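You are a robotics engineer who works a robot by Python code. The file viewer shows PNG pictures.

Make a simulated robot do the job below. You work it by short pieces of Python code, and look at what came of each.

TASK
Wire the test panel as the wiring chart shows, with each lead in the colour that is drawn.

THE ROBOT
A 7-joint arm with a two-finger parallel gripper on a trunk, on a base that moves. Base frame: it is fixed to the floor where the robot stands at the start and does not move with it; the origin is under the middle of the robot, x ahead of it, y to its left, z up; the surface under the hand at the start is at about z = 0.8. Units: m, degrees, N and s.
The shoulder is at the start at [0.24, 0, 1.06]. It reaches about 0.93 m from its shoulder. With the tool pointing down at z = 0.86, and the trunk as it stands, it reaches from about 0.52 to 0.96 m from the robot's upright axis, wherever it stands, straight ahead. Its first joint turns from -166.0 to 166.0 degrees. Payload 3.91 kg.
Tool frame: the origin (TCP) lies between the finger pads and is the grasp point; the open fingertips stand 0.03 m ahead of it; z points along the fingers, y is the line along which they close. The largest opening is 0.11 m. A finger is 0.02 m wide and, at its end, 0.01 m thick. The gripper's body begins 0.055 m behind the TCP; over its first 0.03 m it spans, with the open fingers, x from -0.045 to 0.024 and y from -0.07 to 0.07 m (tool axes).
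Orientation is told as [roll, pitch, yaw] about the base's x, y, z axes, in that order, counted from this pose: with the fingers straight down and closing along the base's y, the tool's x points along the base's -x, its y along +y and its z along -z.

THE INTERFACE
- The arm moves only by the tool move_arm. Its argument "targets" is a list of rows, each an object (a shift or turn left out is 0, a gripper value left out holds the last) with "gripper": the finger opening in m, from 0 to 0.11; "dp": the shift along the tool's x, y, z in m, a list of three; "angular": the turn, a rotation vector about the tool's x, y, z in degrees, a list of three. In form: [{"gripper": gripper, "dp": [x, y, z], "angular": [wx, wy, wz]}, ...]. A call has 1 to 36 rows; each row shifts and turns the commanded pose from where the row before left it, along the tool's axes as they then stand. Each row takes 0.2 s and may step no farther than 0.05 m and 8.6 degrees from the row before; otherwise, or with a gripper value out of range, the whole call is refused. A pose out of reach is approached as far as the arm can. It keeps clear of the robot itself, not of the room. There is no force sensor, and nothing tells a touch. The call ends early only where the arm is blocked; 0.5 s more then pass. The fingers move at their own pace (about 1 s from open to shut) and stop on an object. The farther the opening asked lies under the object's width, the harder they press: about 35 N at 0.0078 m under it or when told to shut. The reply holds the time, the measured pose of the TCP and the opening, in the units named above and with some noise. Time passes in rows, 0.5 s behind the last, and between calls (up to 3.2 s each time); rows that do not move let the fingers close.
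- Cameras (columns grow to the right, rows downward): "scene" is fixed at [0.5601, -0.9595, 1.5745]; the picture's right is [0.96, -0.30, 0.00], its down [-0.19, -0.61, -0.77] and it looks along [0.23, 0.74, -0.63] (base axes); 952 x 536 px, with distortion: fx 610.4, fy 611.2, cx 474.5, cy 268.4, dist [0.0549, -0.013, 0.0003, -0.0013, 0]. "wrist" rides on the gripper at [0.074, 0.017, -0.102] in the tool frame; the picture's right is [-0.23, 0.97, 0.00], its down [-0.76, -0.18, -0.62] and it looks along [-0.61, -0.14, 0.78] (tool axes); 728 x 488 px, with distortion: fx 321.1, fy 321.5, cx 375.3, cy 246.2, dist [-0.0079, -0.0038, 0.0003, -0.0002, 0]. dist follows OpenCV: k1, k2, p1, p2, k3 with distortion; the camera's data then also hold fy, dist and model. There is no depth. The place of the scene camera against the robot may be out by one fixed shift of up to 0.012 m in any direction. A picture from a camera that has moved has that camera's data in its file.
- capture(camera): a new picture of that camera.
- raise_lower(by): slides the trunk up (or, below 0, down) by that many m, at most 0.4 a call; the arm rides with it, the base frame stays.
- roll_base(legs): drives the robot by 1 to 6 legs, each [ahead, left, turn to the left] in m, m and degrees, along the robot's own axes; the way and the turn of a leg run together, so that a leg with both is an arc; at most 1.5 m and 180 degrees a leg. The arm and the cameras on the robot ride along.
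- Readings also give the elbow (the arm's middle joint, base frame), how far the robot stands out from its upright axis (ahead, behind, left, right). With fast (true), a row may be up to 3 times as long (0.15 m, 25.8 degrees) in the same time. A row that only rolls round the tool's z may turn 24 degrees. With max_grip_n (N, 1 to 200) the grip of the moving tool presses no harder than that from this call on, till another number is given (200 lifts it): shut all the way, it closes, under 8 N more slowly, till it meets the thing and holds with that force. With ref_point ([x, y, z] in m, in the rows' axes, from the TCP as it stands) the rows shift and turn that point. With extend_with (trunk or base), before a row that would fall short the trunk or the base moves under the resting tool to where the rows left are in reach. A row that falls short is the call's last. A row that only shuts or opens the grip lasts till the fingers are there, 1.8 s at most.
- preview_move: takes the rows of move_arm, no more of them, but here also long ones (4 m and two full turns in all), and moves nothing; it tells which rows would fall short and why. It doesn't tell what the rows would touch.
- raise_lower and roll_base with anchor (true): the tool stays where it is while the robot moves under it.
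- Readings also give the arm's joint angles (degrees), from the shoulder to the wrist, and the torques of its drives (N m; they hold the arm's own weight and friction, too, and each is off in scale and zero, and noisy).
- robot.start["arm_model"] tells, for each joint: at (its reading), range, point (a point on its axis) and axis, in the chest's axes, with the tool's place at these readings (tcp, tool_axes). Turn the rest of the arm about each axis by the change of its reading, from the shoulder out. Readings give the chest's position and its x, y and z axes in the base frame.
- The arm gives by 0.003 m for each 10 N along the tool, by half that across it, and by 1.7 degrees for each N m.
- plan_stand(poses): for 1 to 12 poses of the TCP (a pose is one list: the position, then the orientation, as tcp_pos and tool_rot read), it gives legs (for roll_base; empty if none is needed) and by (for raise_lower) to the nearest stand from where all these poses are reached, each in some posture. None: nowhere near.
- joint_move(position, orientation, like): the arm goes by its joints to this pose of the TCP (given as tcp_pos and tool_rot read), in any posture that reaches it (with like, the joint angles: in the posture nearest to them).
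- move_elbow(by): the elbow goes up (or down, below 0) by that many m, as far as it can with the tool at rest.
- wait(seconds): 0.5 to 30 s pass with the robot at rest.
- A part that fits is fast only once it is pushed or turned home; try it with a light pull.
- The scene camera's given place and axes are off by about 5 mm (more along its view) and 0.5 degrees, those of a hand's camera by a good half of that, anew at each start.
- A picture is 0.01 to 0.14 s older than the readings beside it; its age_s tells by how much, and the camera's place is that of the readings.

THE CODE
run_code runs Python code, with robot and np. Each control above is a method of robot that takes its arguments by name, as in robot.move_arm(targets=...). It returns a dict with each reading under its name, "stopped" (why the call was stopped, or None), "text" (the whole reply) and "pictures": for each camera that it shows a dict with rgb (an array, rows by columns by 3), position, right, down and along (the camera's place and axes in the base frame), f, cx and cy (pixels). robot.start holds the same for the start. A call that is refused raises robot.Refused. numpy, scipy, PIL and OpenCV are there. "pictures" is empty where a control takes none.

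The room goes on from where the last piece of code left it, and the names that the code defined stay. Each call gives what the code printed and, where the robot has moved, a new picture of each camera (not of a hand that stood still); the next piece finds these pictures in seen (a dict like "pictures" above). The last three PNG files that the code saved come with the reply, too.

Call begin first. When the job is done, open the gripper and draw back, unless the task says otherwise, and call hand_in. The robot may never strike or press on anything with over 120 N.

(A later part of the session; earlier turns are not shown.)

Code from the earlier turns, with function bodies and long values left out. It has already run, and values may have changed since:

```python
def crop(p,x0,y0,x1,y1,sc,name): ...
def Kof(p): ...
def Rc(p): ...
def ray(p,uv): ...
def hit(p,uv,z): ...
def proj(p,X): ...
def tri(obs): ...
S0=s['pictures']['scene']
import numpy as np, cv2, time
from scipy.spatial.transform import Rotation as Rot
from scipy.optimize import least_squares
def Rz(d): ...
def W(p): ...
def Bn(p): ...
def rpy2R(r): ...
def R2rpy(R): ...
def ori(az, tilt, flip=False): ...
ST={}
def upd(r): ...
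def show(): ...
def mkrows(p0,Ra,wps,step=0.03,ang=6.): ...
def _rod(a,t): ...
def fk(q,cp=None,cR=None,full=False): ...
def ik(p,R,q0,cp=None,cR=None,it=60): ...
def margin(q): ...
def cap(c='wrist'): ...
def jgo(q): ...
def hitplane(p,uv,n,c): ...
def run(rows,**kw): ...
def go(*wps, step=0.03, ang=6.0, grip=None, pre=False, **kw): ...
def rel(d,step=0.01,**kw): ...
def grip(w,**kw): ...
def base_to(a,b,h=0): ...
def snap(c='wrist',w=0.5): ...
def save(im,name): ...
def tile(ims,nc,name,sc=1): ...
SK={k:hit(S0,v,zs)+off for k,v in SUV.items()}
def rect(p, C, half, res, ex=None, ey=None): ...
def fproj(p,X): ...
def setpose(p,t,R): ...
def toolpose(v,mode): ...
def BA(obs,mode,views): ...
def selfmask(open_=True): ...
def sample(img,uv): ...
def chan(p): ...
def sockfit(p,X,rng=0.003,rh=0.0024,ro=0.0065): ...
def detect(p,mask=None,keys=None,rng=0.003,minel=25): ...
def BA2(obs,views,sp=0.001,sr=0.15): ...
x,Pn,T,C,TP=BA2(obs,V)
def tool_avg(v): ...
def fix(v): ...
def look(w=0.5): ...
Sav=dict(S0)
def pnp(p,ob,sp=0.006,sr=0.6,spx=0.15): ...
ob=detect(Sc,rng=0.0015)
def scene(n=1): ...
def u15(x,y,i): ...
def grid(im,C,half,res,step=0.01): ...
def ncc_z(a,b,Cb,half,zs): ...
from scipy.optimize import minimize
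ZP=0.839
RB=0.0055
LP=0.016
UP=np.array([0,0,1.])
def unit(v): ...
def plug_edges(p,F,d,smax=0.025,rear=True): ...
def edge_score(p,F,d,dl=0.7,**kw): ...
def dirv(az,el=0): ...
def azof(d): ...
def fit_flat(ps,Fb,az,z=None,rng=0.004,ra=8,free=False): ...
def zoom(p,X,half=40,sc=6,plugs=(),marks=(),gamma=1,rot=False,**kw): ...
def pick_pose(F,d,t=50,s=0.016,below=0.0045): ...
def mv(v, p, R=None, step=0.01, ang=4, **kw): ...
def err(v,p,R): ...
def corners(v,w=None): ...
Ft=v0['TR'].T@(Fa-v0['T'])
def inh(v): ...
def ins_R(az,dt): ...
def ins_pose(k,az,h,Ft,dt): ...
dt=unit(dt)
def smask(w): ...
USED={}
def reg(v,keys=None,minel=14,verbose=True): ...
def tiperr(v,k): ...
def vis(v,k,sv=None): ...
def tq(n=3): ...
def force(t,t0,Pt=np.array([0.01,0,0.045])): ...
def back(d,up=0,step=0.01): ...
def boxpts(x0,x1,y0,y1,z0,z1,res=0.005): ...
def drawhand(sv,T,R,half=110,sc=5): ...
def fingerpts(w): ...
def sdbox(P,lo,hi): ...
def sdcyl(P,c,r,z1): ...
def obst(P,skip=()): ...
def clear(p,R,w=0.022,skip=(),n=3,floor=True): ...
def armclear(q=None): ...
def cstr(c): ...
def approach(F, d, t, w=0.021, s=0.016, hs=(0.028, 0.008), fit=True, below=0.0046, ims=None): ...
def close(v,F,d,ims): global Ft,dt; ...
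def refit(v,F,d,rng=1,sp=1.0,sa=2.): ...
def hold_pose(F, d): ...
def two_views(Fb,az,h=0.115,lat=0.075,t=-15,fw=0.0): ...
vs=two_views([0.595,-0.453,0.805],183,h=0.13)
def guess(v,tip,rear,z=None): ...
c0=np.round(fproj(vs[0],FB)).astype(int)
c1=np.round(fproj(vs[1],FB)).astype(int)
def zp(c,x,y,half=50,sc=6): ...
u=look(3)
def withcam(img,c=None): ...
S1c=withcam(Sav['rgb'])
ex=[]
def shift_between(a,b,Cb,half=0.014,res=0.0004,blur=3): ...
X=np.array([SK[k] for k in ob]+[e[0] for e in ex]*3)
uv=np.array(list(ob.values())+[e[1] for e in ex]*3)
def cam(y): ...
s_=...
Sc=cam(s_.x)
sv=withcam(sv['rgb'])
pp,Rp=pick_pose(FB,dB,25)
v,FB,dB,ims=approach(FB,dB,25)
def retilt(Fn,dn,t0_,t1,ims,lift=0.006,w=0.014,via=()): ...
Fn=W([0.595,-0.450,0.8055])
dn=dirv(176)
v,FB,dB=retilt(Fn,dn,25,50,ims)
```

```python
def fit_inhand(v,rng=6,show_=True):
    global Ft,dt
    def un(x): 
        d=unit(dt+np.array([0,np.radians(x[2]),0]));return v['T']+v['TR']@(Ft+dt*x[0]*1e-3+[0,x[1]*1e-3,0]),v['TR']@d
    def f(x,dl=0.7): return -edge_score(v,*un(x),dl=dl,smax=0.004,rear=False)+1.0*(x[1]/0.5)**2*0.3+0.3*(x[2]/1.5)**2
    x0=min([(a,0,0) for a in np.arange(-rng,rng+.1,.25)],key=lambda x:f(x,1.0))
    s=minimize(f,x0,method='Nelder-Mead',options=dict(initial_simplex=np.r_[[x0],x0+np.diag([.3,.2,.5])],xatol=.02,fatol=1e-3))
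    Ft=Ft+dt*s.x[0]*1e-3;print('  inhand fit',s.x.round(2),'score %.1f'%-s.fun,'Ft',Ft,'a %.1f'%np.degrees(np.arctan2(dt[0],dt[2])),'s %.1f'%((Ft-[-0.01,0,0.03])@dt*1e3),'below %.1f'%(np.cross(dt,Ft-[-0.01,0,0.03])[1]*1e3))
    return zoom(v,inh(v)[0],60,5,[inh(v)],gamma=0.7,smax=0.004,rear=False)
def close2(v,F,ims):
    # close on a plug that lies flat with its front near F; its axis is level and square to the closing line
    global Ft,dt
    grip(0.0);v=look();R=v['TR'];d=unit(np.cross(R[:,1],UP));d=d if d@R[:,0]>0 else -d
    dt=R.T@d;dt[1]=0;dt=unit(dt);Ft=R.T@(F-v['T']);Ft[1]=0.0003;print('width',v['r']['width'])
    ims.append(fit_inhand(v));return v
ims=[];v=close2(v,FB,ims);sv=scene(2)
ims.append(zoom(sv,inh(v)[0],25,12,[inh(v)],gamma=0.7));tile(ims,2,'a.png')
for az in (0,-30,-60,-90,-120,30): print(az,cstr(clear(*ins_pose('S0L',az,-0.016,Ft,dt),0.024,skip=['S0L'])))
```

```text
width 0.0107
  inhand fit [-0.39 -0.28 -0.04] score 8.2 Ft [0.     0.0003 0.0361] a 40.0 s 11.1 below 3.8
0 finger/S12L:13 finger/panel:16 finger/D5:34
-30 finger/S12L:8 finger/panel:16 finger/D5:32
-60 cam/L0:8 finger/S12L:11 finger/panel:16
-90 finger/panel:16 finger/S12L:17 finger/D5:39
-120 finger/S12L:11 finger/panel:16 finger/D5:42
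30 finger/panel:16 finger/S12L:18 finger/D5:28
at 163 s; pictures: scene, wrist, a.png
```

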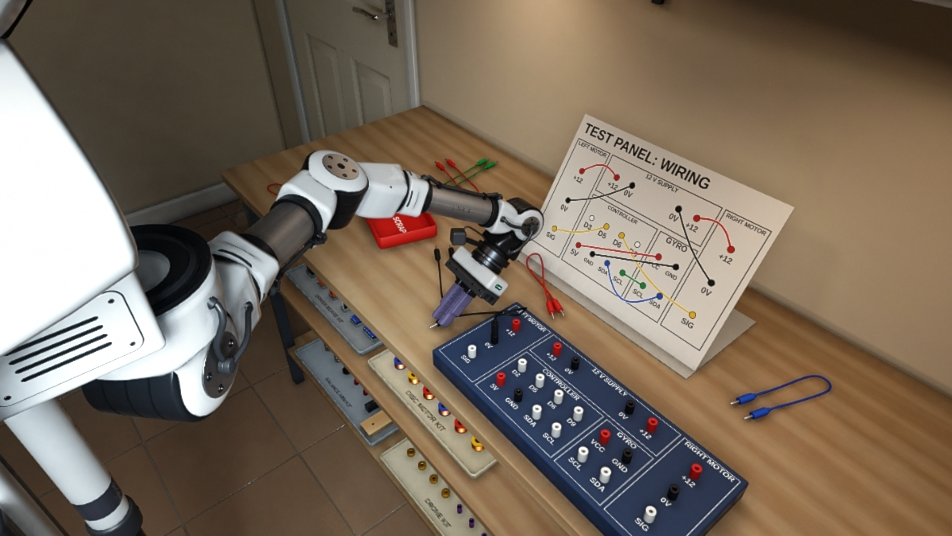

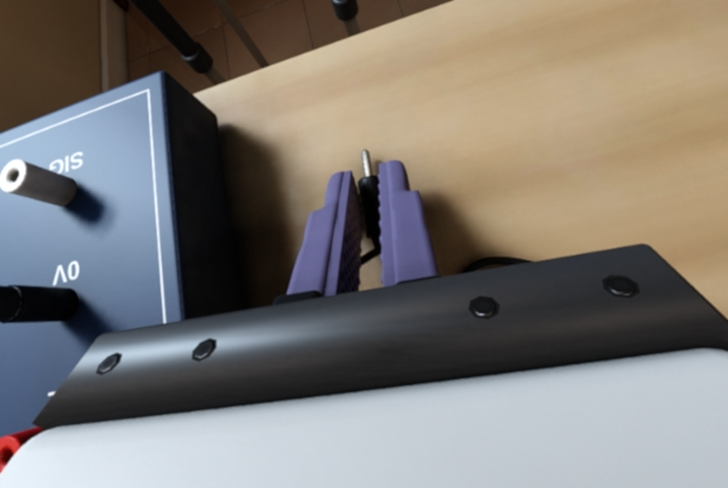

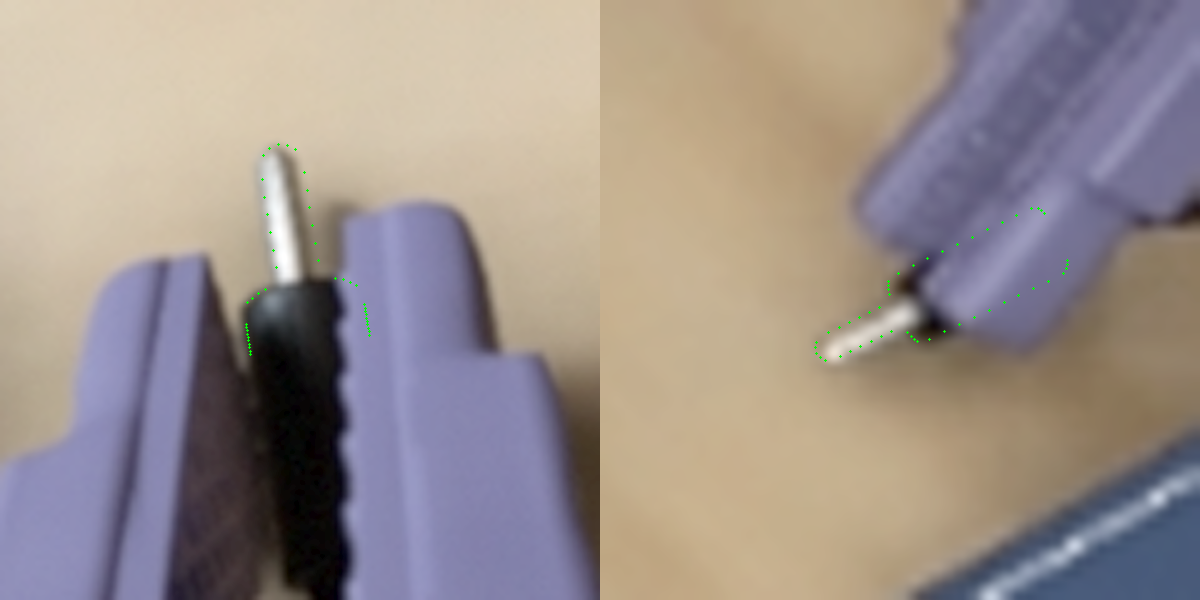

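```python
from scipy.spatial.transform import Slerp
def pathclear(wps,w=0.012,skip=(),p0=None,R0_=None):
    p=ST['p'] if p0 is None else p0;R=ST['R'] if R0_ is None else R0_;out=[]
    for pb,R1 in wps:
        p1=W(pb);R1=R if R1 is None else R1;sl=Slerp([0,1],Rot.from_matrix([R,R1]))
        n=max(2,int(max(np.linalg.norm(p1-p)/0.02,np.degrees(Rot.from_matrix(R.T@R1).magnitude())/10))+1)
        out.append(min(clear(p+(p1-p)*t,sl(t).as_matrix(),w,skip,n=1)[0] for t in np.linspace(0,1,n+1)[1:]));p,R=p1,R1
    print('path:',cstr(out));return min(o[0] for o in out)
def hover(k,az,hs=(5,2.5)):
    pi,Ri=ins_pose(k,az,0.012,Ft,dt);v=look();mv(v,pi,Ri);v=reg(look());e=tiperr(v,k)
    for h in hs:
        rel((np.array([0,0,h])-e)/1000,step=0.004);v=reg(look(),verbose=False);e=tiperr(v,k)
    return v,e
az=-20;pi,Ri=ins_pose('S0L',az,0.03,Ft,dt)
wps=[([0.65,-0.45,0.90],ori(-4,-45)),([0.68,-0.48,0.96],ori(-10,-10)),([0.68,-0.60,0.98],ori(-20,25)),(Bn(pi)+[0,0,0.02],Ri),(Bn(pi),Ri)]
if pathclear(wps)>5:
    rel([0,0,0.015]);go(*wps,step=0.015,ang=5);show()
    v,e=hover('S0L',az);sv=scene(2);tile(vis(v,'S0L',sv),3,'a.png')
```

```text
path: finger/table:19 finger/panel:67 finger/L0:63 finger/S0L:64 finger/S0L:45
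t 170.1 tcp(b) [ 0.6704 -0.6903  0.9292] z [ 0.608 -0.217 -0.764] x [-0.719  0.259 -0.645] w 0.0107 q [-58.3, 95.6, 103.6, 129.1, -47.7, -54.6, -67.5] base [-0.063 -0.618] 0.1 chest z 1.1501
reg ['S12L', 'S0L', 'S0R', 'S12R', 'D6', 'D9', 'VCC', 'gGND', 'R12'] dT [-0.   0.1  0.2] rms 0.23
tip-socket mm [-0.21  0.08 11.84] lean [0.17 0.15] tq [0.08, 12.67, -7.66, 0.91, 0.59, 0.29, -0.05]
tip-socket mm [-0.17  0.03  4.53] lean [0.17 0.13] tq [-0.14, 13.15, -7.71, 0.85, 0.62, 0.26, -0.08]
tip-socket mm [ 0.5  -0.47  2.53] lean [0.1  0.13] tq [-0.24, 12.84, -7.99, 0.91, 0.62, 0.25, -0.06]
at 174 s; pictures: scene, wrist, a.png
```

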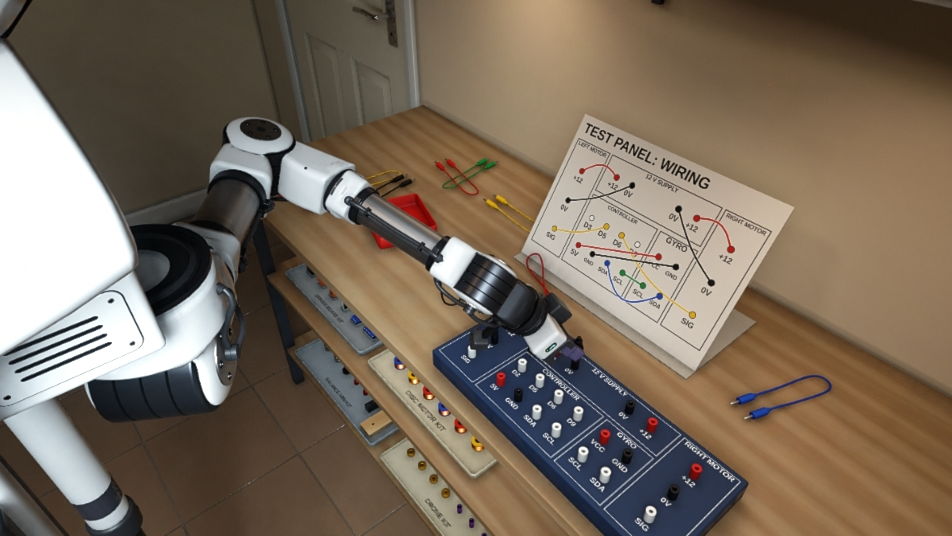

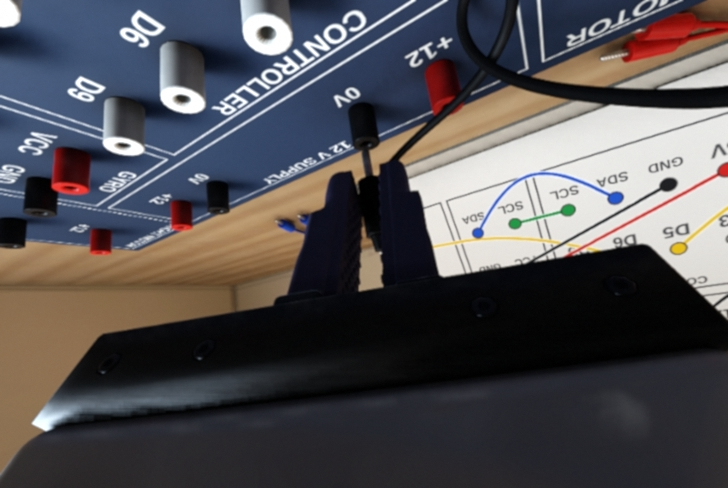

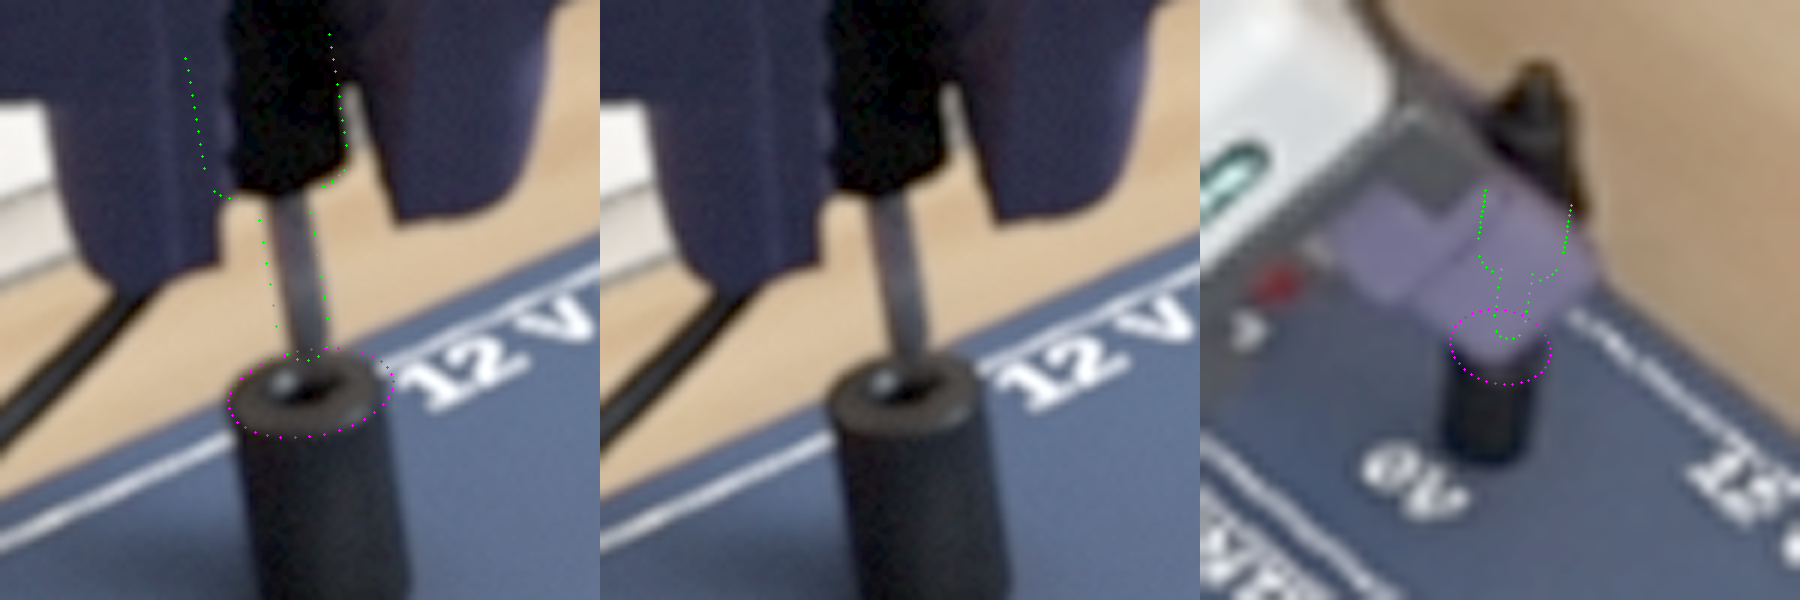

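```python
def insert(k,v,e,ims):
    t0=tq(3);Pt=Ft+0.008*dt
    def stp(d):
        rel(d,step=0.002);v=reg(look(),verbose=False);F,dd=inh(v);e=Bn(F+LP*dd-SK[k])*1000
        f=force((tq(1)+np.array(v['r']['joint torques']))/2,t0,Pt);print('  e',e.round(1),'F',f.round(1));return v,e,f
    v,e,f=stp((np.array([0,0,0.3])-e)/1000)
    v,e,f=stp((np.array([0,0,-4.5])-e)/1000*[0.7,0.7,1]);ims.append(vis(v,k)[0])
    if f[2]>4.5 and e[2]>-2.8:
        print('MISSED');rel([0,0,0.008]);return False,t0
    ok=False
    for i in range(12):
        v,e,f=stp([f[0]*0.0002,f[1]*0.0002,-0.0035 if f[2]<12 else -0.0025])
        if f[2]>14.5 and e[2]<-14.5: ok=True;break
        if np.linalg.norm(f)>24: break
    ims.append(vis(v,k)[0])
    if not ok: print('NOT SEATED');rel([0,0,f[2]*0.0004]);return False,t0
    e0=e
    v,e,f=stp([f[0]*0.0002,f[1]*0.0002,f[2]*0.00045])
    v,e,f=stp([f[0]*0.0002,f[1]*0.0002,(f[2]+3)*0.00045]);print('pull test: moved %.1f mm at %.1f N'%(e[2]-e0[2],f[2]));ims.append(vis(v,k)[1])
    rel([0,0,f[2]*0.00045])
    return e[2]-e0[2]<1.0,t0
Ft[1]=0.0;v=reg(look());e=tiperr(v,'S0L')
ims=[];ok,t0=insert('S0L',v,e,ims);print(ok);tile(ims,3,'a.png')
```

```text
reg ['S12L', 'S0L', 'S0R', 'S12R', 'D6', 'D9', 'VCC', 'gGND', 'R12'] dT [-1.1  0.1 -0.1] rms 0.34
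tip-socket mm [ 0.42 -0.66  2.53] lean [0.09 0.13] tq [-0.12, 12.61, -7.76, 0.96, 0.63, 0.3, -0.08]
  e [ 0.4 -0.9 -0.2] F [ 0.3 -0.3 -0.3]
  e [ 0.7  0.1 -3.1] F [ 1.6 -1.   0.4]
  e [ 0.7  0.1 -5.4] F [ 1.1 -0.4  3.3]
  e [ 0.7  0.1 -9.3] F [ 3.  -1.9  2.7]
  e [  0.8  -0.1 -10.9] F [0.9 0.4 7.1]
  e [  0.9  -0.1 -14.2] F [ 0.7 -1.5  7.3]
  e [  0.9  -0.2 -16.1] F [-2.   0.6 11.7]
  e [  1.   -0.3 -16.1] F [ 1.   0.2 16.8]
  e [  0.9  -0.3 -16.2] F [-0.6  1.5  1. ]
  e [  0.8  -0.2 -16.2] F [-1.7 -1.7 -0.4]
pull test: moved -0.0 mm at -0.4 N
True
at 194 s; pictures: scene, wrist, a.png
```

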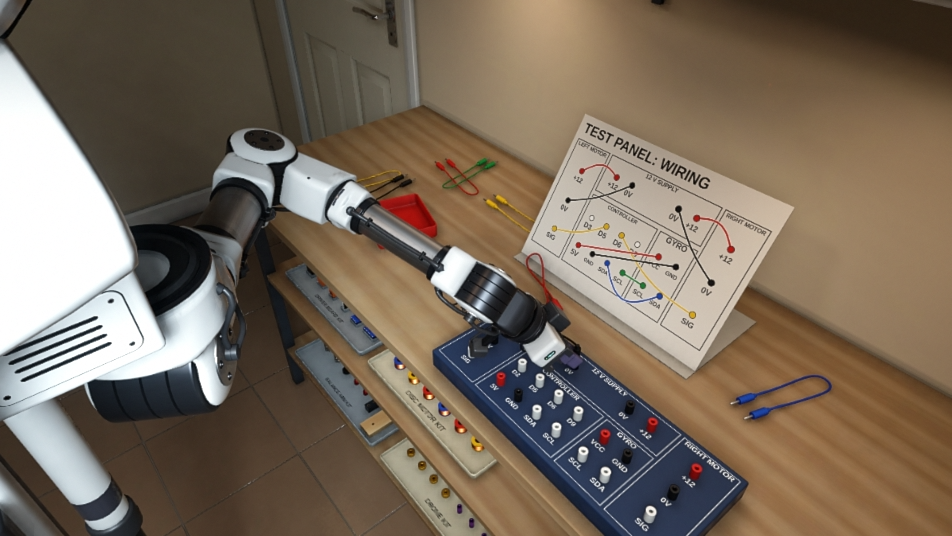

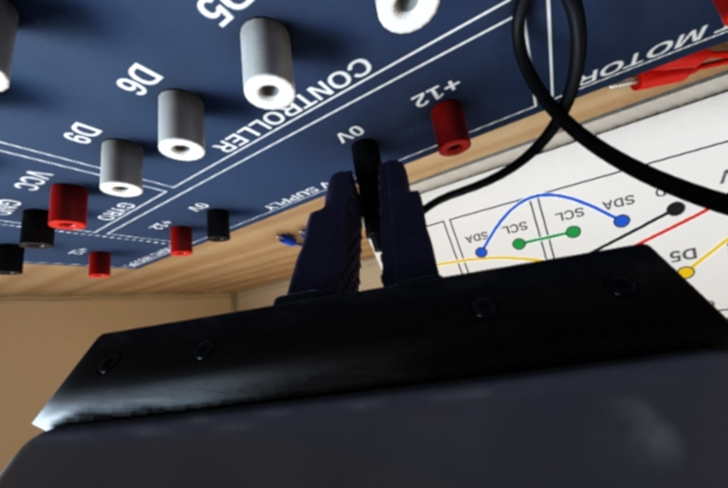

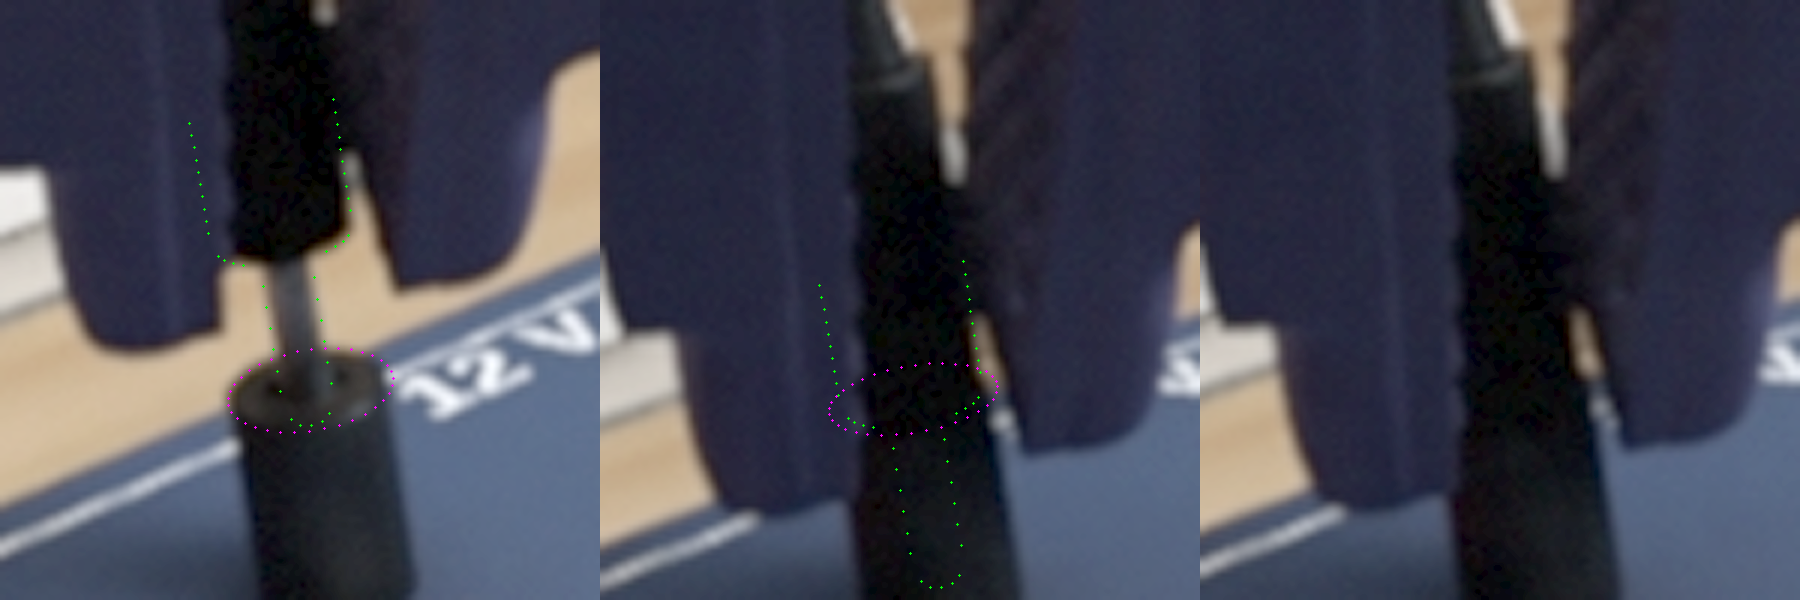

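```python
def release(k,name,up=0.07):
    grip(0.024);USED[k]=name;back(0.035,0.005);rel([0,0,up],step=0.02)
ZT=0.8006
release('S0L','black3');sv=scene()
go(([0.55,-0.60,1.06],ori(-10,0)),grip=0.11);v=look();go(([0.55,-0.40,1.06],ori(-10,0)));sv2=scene()
tile([zoom(sv2,W([0.64,-0.64,0.86]),100,4,gamma=0.8),zoom(v,W([0.64,-0.64,0.86]),100,4,rot=True,gamma=0.8)],2,'a.png')
```

```text
at 202 s; pictures: scene, wrist, a.png
```

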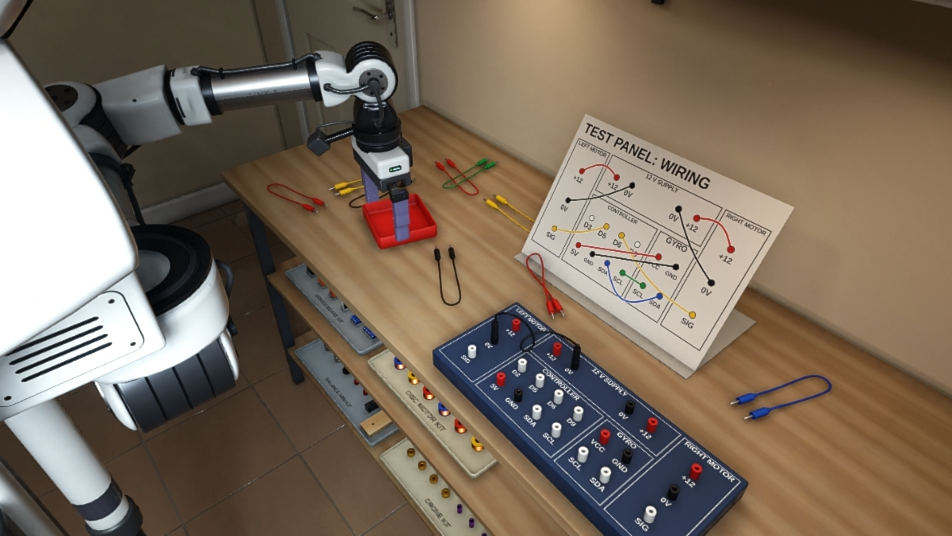

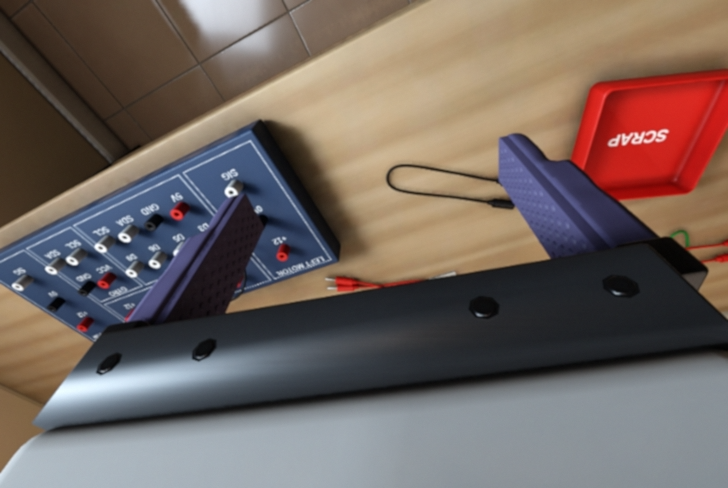

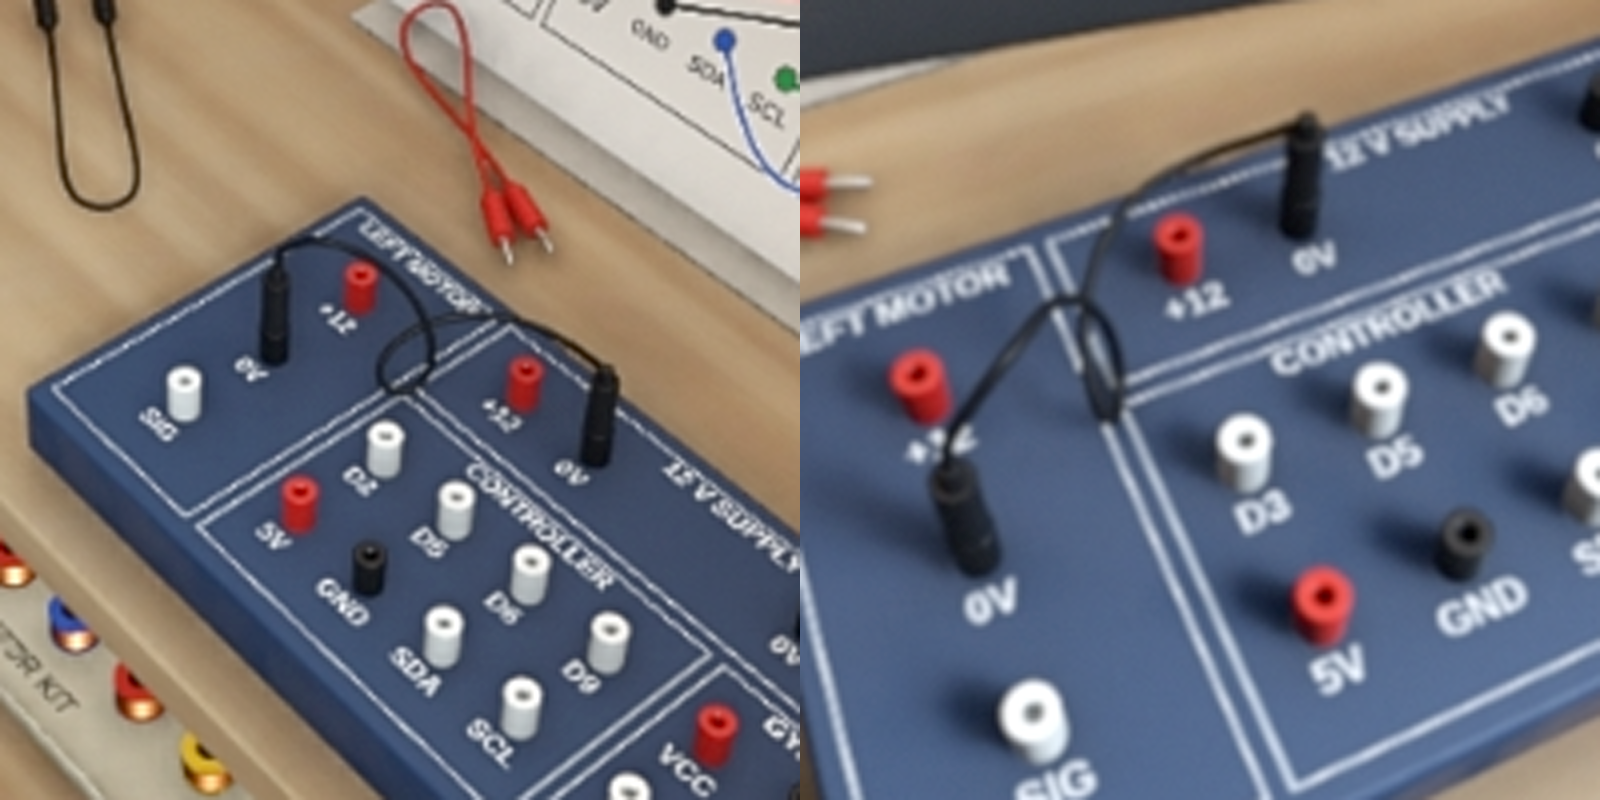

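```python
vs=[]
wps=[([0.70,-0.50,1.0],ori(-20,0)),([0.755,-0.52,0.95],ori(-40,-5))];pathclear(wps,0.11)
go(*wps);vs.append(look());show()
wps=[([0.76,-0.52,0.95],ori(-100,0))];pathclear(wps,0.11)
go(*wps);vs.append(look());show();sv=scene(2)
Cc=W([0.79,-0.55,0.806]);tile([grid(rect(u,Cc,0.07,0.0002),Cc,0.07,0.0002) for u in vs],2,'a.png')
```

```text
path: finger/L0:88 finger/L12:68
t 205.5 tcp(b) [ 0.7558 -0.5214  0.9492] z [-0.067  0.053 -0.996] x [-0.765  0.638  0.085] w 0.1099 q [-47.9, 95.1, 95.3, 79.8, -95.3, -90.6, 8.3] base [-0.063 -0.618] 0.1 chest z 1.148
path: finger/L12:67
t 208.7 tcp(b) [ 0.7601 -0.5204  0.95  ] z [ 0.002  0.001 -1.   ] x [0.175 0.985 0.002] w 0.1099 q [-50.3, 93.5, 92.6, 81.9, -93.8, -87.9, 68.8] base [-0.063 -0.618] 0.1 chest z 1.1458
at 209 s; pictures: scene, wrist, a.png
```

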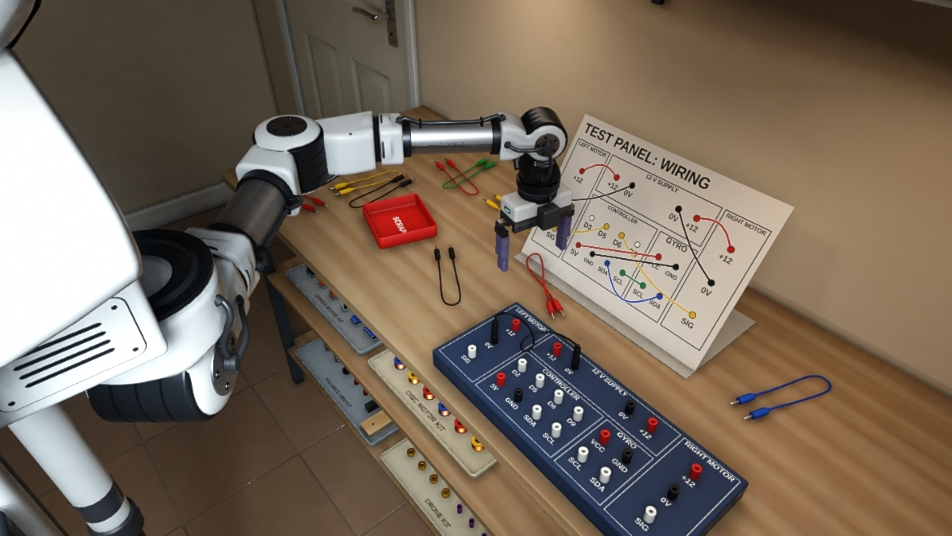

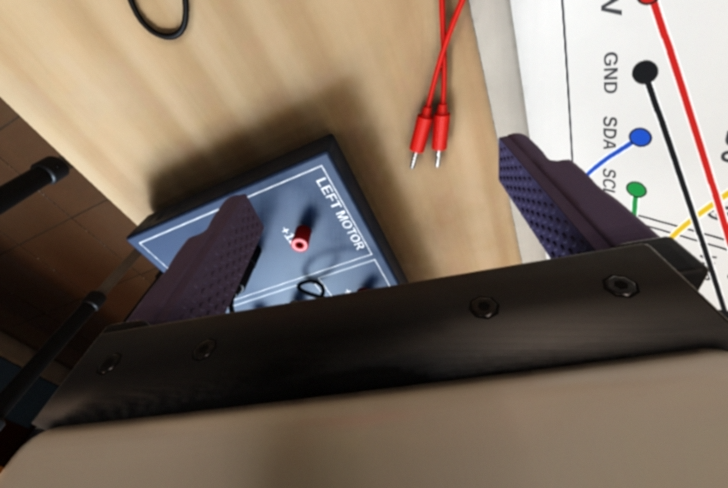

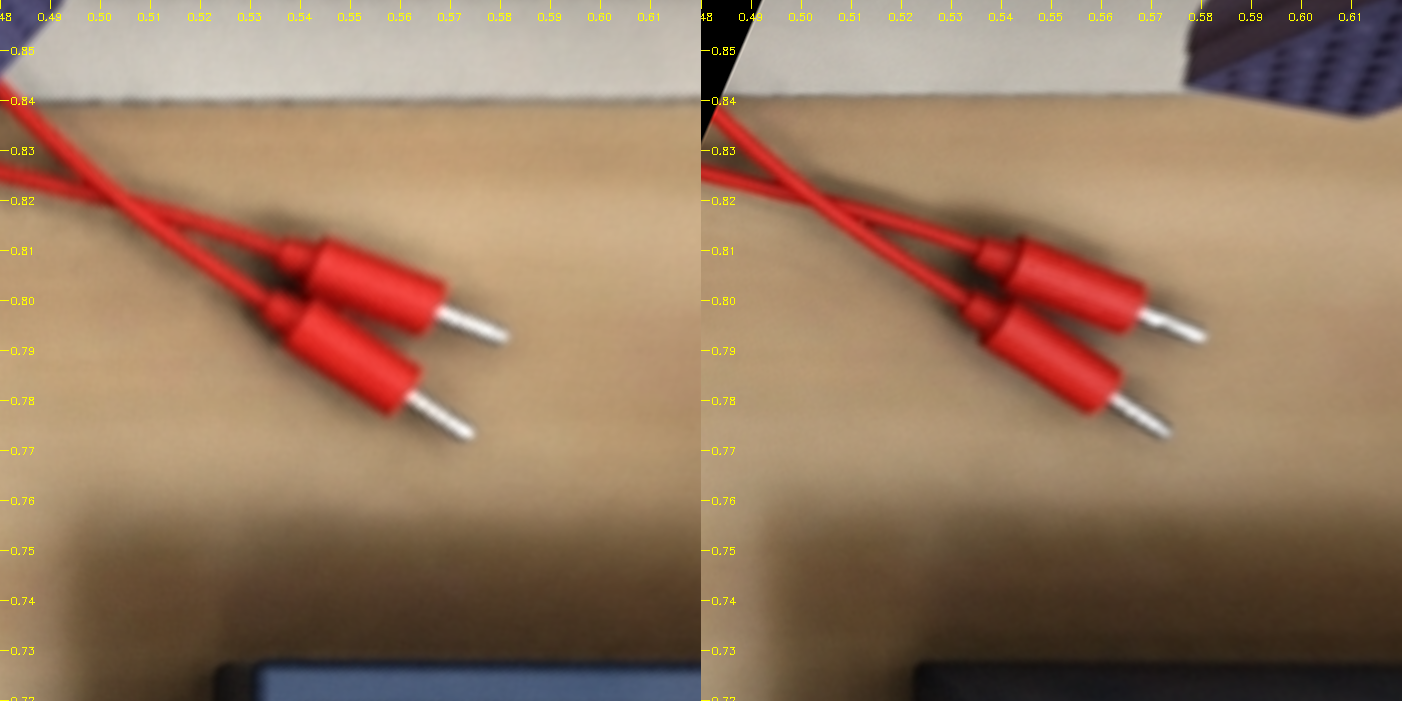

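```python
P1,d1=fit_flat(vs,(0.781,-0.5612),-122,rng=0.002);P2,d2=fit_flat(vs,(0.7975,-0.5675),-111,rng=0.002)
pp,Rp=pick_pose(P1,d1,5,s=-0.004);print(cstr(clear(pp,Rp,0.009,n=4)))
Fn=W([0.782,-0.635,ZT+RB]);dn=dirv(-90);print(cstr(clear(*pick_pose(Fn,dn,50),0.021,n=4)))
wps=[([0.76,-0.55,0.97],ori(-20,0)),(Bn(pp)+[0,0,0.12],Rp),(Bn(pp)+[0,0,0.06],Rp)]
if pathclear(wps)>10:
    go(*wps,grip=0.009,ang=8);show()
    v,P1,d1,ims=approach(P1,d1,5,w=0.009,s=-0.004,fit=False)
    tile(ims,1,'a.png')
```

```text
plug front [ 0.7822 -0.5604  0.8061] az -121.5 el 0.0 score 9.4
plug front [ 0.7986 -0.5656  0.8061] az -110.7 el 0.0 score 9.1
finger/table:1 finger/panel:31 rail/L12:46 rail/panel:48
finger/table:1 rail/panel:6 finger/panel:31 rail/chart:32
path: finger/panel:86 finger/panel:91 finger/panel:42
t 213.7 tcp(b) [ 0.7773 -0.5688  0.8908] z [-0.052 -0.074 -0.996] x [-0.523 -0.847  0.091] w 0.0089 q [-42.8, 92.7, 100.2, 74.8, -100.6, -81.4, -88.9] base [-0.063 -0.618] 0.1 chest z 1.1395
err mm [-0.5 -0.9  0.2] deg [-0.22 -0.07 -0.09] w 0.0089 tq [-0.19, 19.44, -7.7, 0.0, -0.09, 0.01, -0.06]
err mm [-0.4  0.6  0.6] deg [ 0.27 -0.27 -0.05] w 0.0089 tq [-0.19, 19.23, -7.46, 0.08, -0.1, -0.05, -0.11]
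err mm [-0.4 -0.   0.5] deg [-0.15  0.42 -0.05] w 0.0089 tq [-0.14, 19.11, -7.36, 0.16, -0.06, 0.01, -0.09]
at 218 s; pictures: scene, wrist, a.png
```

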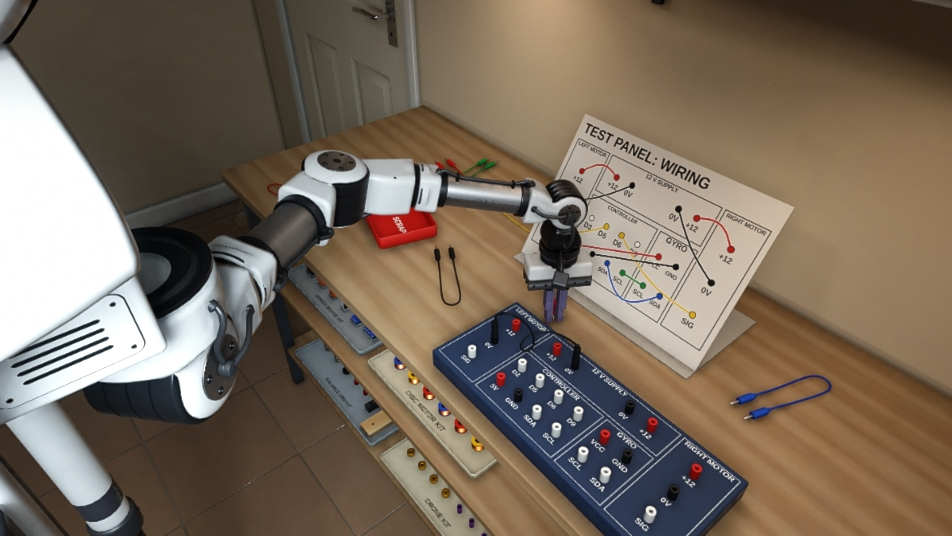

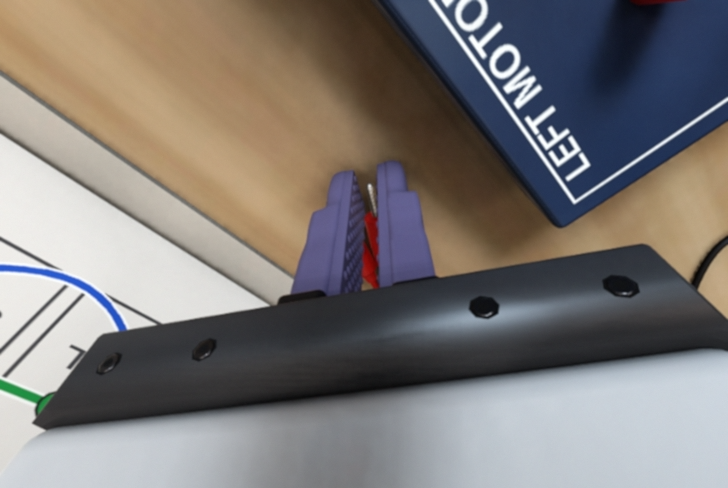

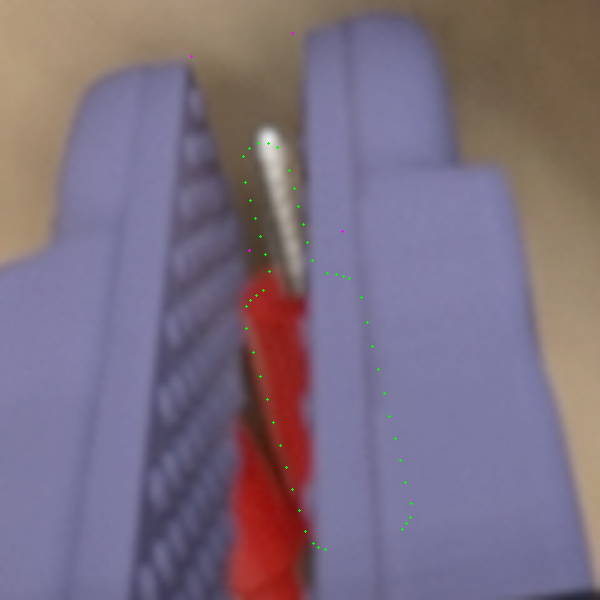

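```python
ims=[];v=close(v,P1,d1,ims)
p1,R1=hold_pose(Fn,dn)
rel([0,0,0.012]);go((Bn(p1)+[0,0,0.012],R1),step=0.012,ang=5);v=look();ims.append(zoom(v,Fn,60,5,[inh(v)],gamma=0.7));mv(v,p1+0.0006*UP,R1,step=0.005);grip(0.02);v=look(1)
F,d=refit(v,Fn,dn,rng=4,sp=4,sa=8);ims.append(zoom(v,F,60,5,[(F,d)],gamma=0.7));print(Bn(F),azof(d))
tile(ims,3,'a.png')
```

```text
in hand [-0.0139 -0.0005  0.0255] [ 0.9959 -0.0008  0.0909]
width 0.0027
  refit [2.  0.9 2.4] score 7.2
[ 0.784  -0.6341  0.8061] -87.58953908123175
at 226 s; pictures: scene, wrist, a.png
```

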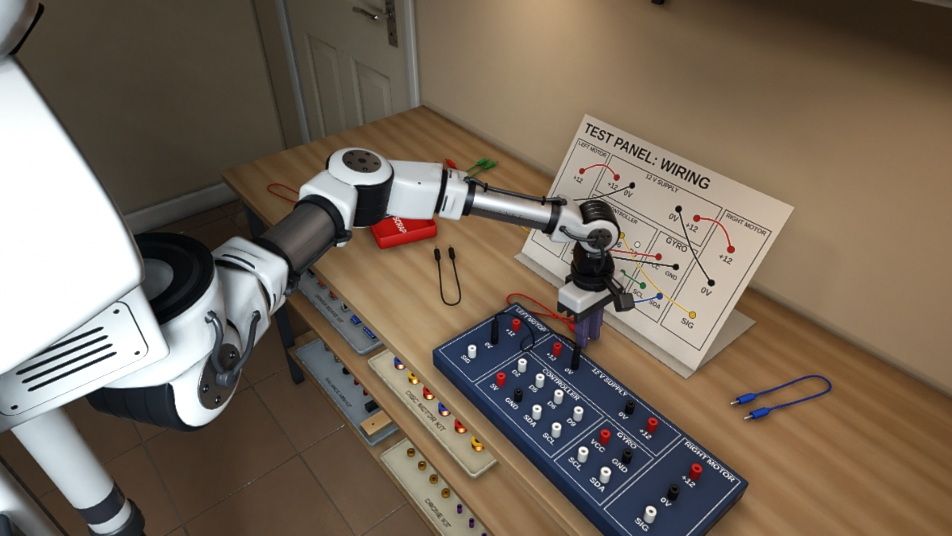

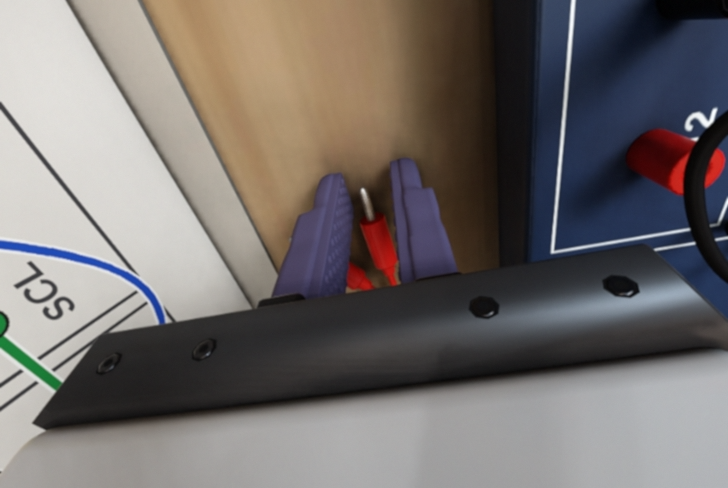

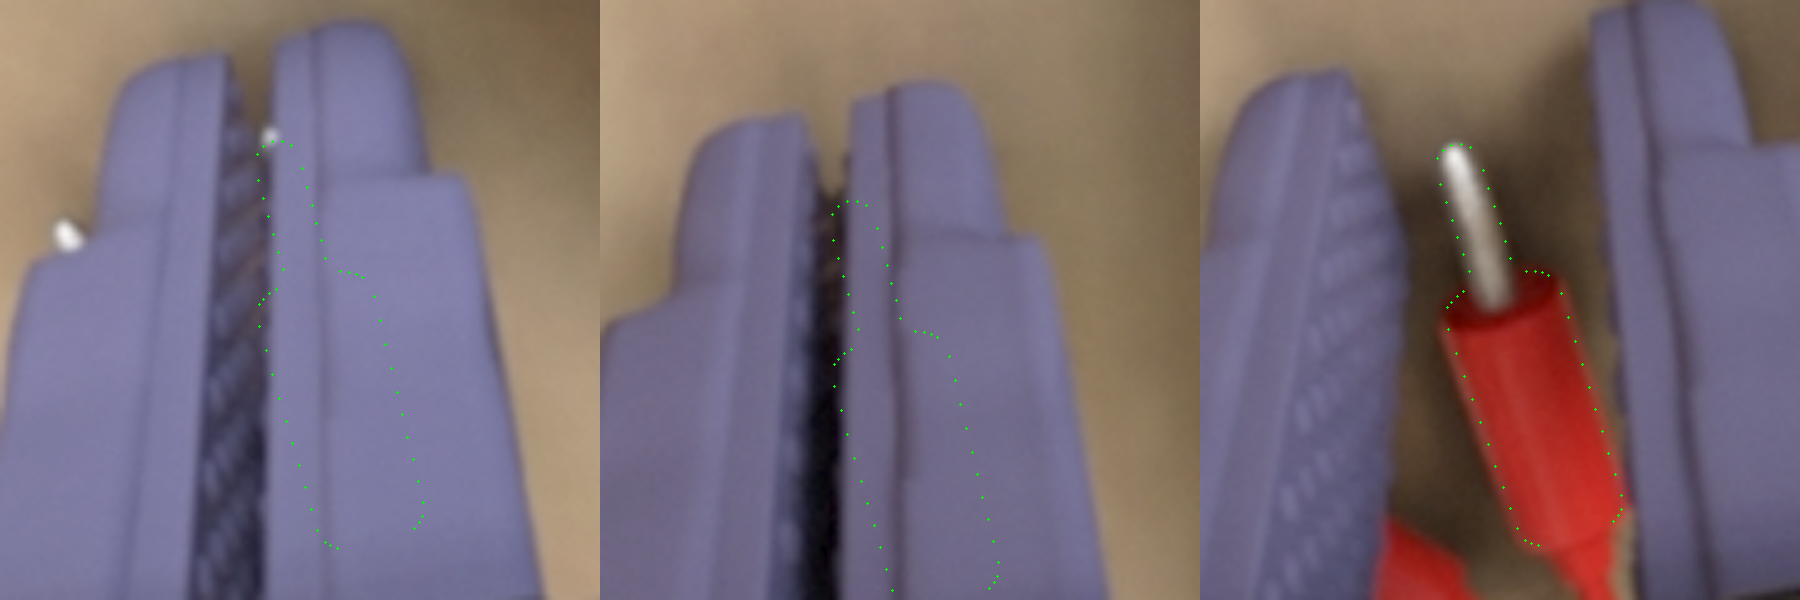

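```python
rel([0,0,0.03]);go(([0.785,-0.615,0.92],ori(90,-10)),grip=0.11);v=look();sv=scene(2)
Cc=W([0.785,-0.57,0.806]);tile([grid(rect(u,Cc,0.10,0.0003),Cc,0.1,0.0003,0.02) for u in (v,sv)],2,'a.png')
```

```text
at 229 s; pictures: scene, wrist, a.png
```

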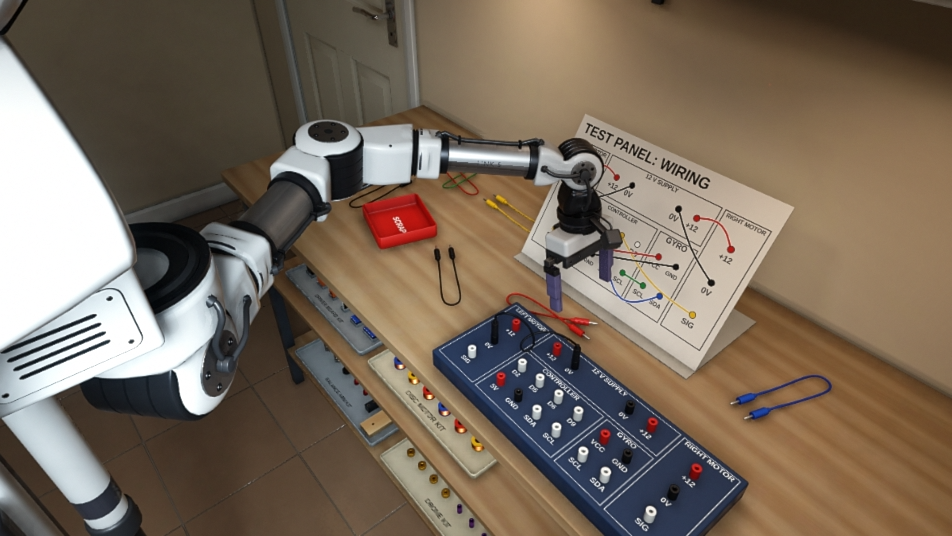

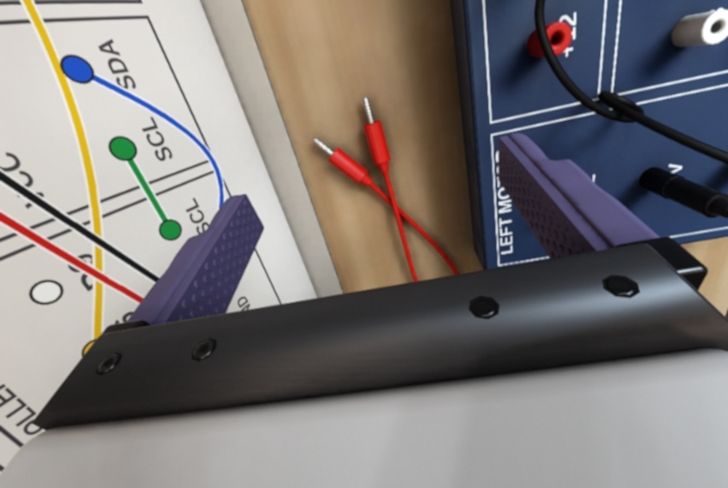

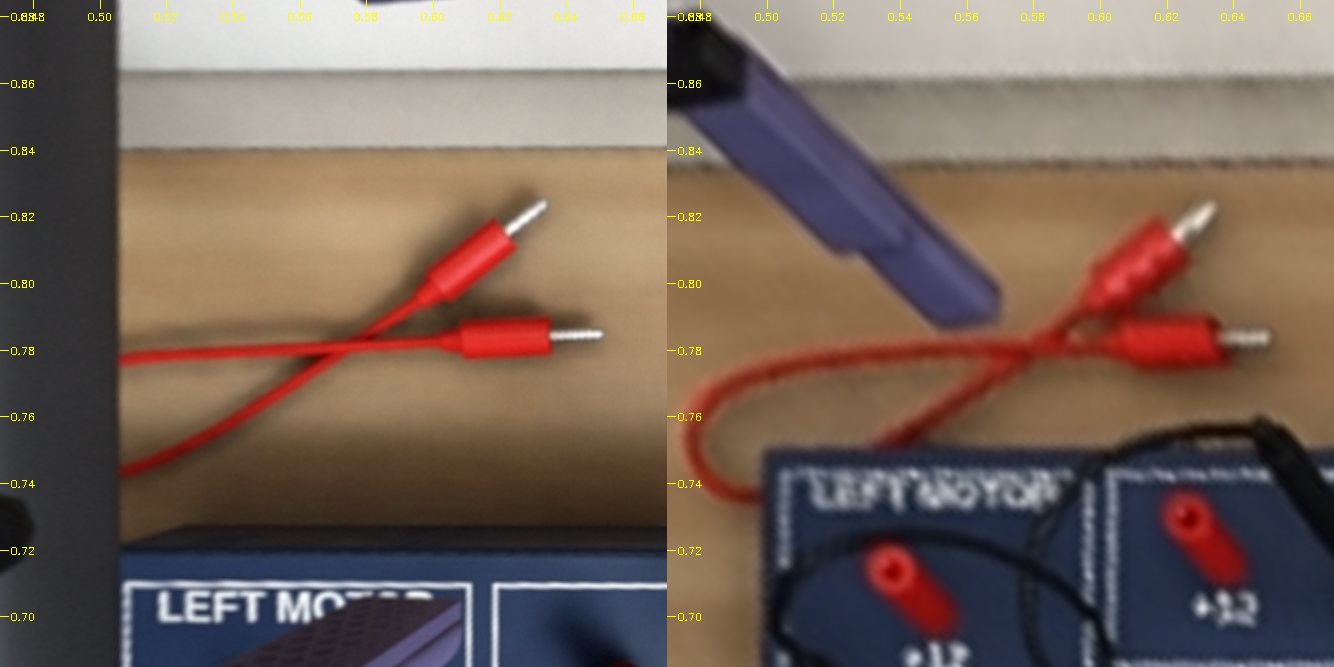

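```python
def pick(F,d,t=50,w=0.021,s=0.016,h0=0.07,via=(),skip=()):
    pp,Rp=pick_pose(F,d,t,s);print('at grasp:',cstr(clear(pp,Rp,w,n=4)))
    wps=list(via)+[(Bn(pp)+[0,0,h0],Rp)]
    if pathclear(wps,w)<4: raise Exception('path')
    r=go(*wps,grip=w,ang=7,step=0.025);show();print('arm',armclear())
    if r['stopped']: raise Exception('stopped')
    v,F,d,ims=approach(F,d,t,w=w,s=s)
    return v,F,d,ims
P1,d1=fit_flat([v],(0.7845,-0.635),-88,rng=0.002)
v,P1,d1,ims=pick(P1,d1,50,w=0.017,s=0.015)
tile(ims,1,'a.png')
```

```text
plug front [ 0.7844 -0.6347  0.8061] az -86.2 el 0.0 score 8.6
at grasp: finger/table:1 rail/panel:6 finger/panel:31 rail/L12:31
path: finger/panel:54
t 231.0 tcp(b) [ 0.7821 -0.6019  0.8989] z [ 0.053 -0.765 -0.641] x [ 0.043 -0.64   0.767] w 0.0172 q [-52.0, 73.8, 85.9, 70.5, -121.6, -72.3, -103.2] base [-0.063 -0.618] 0.1 chest z 1.1484
arm [(135, 'chart'), (149, 'L0')]
err mm [-2.2 -1.3 -0.6] deg [0.11 0.03 0.07] w 0.0172 tq [-0.11, 18.27, -7.52, 2.97, -0.83, 0.14, -0.08]
  refit [-0.5  0.5  0.3] score 7.7
err mm [1.2 0.6 0.4] deg [-0.41  0.18 -0.3 ] w 0.0172 tq [0.0, 18.48, -7.57, 3.31, -0.84, 0.11, -0.09]
  refit [0.6 0.  0.2] score 7.6
err mm [-0.3 -0.2  0.5] deg [ 0.05  0.02 -0.02] w 0.0171 tq [-0.11, 18.19, -7.25, 2.87, -0.61, 0.23, -0.06]
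  refit [ 0.5 -0.1  0.4] score 7.2
at 236 s; pictures: scene, wrist, a.png
```

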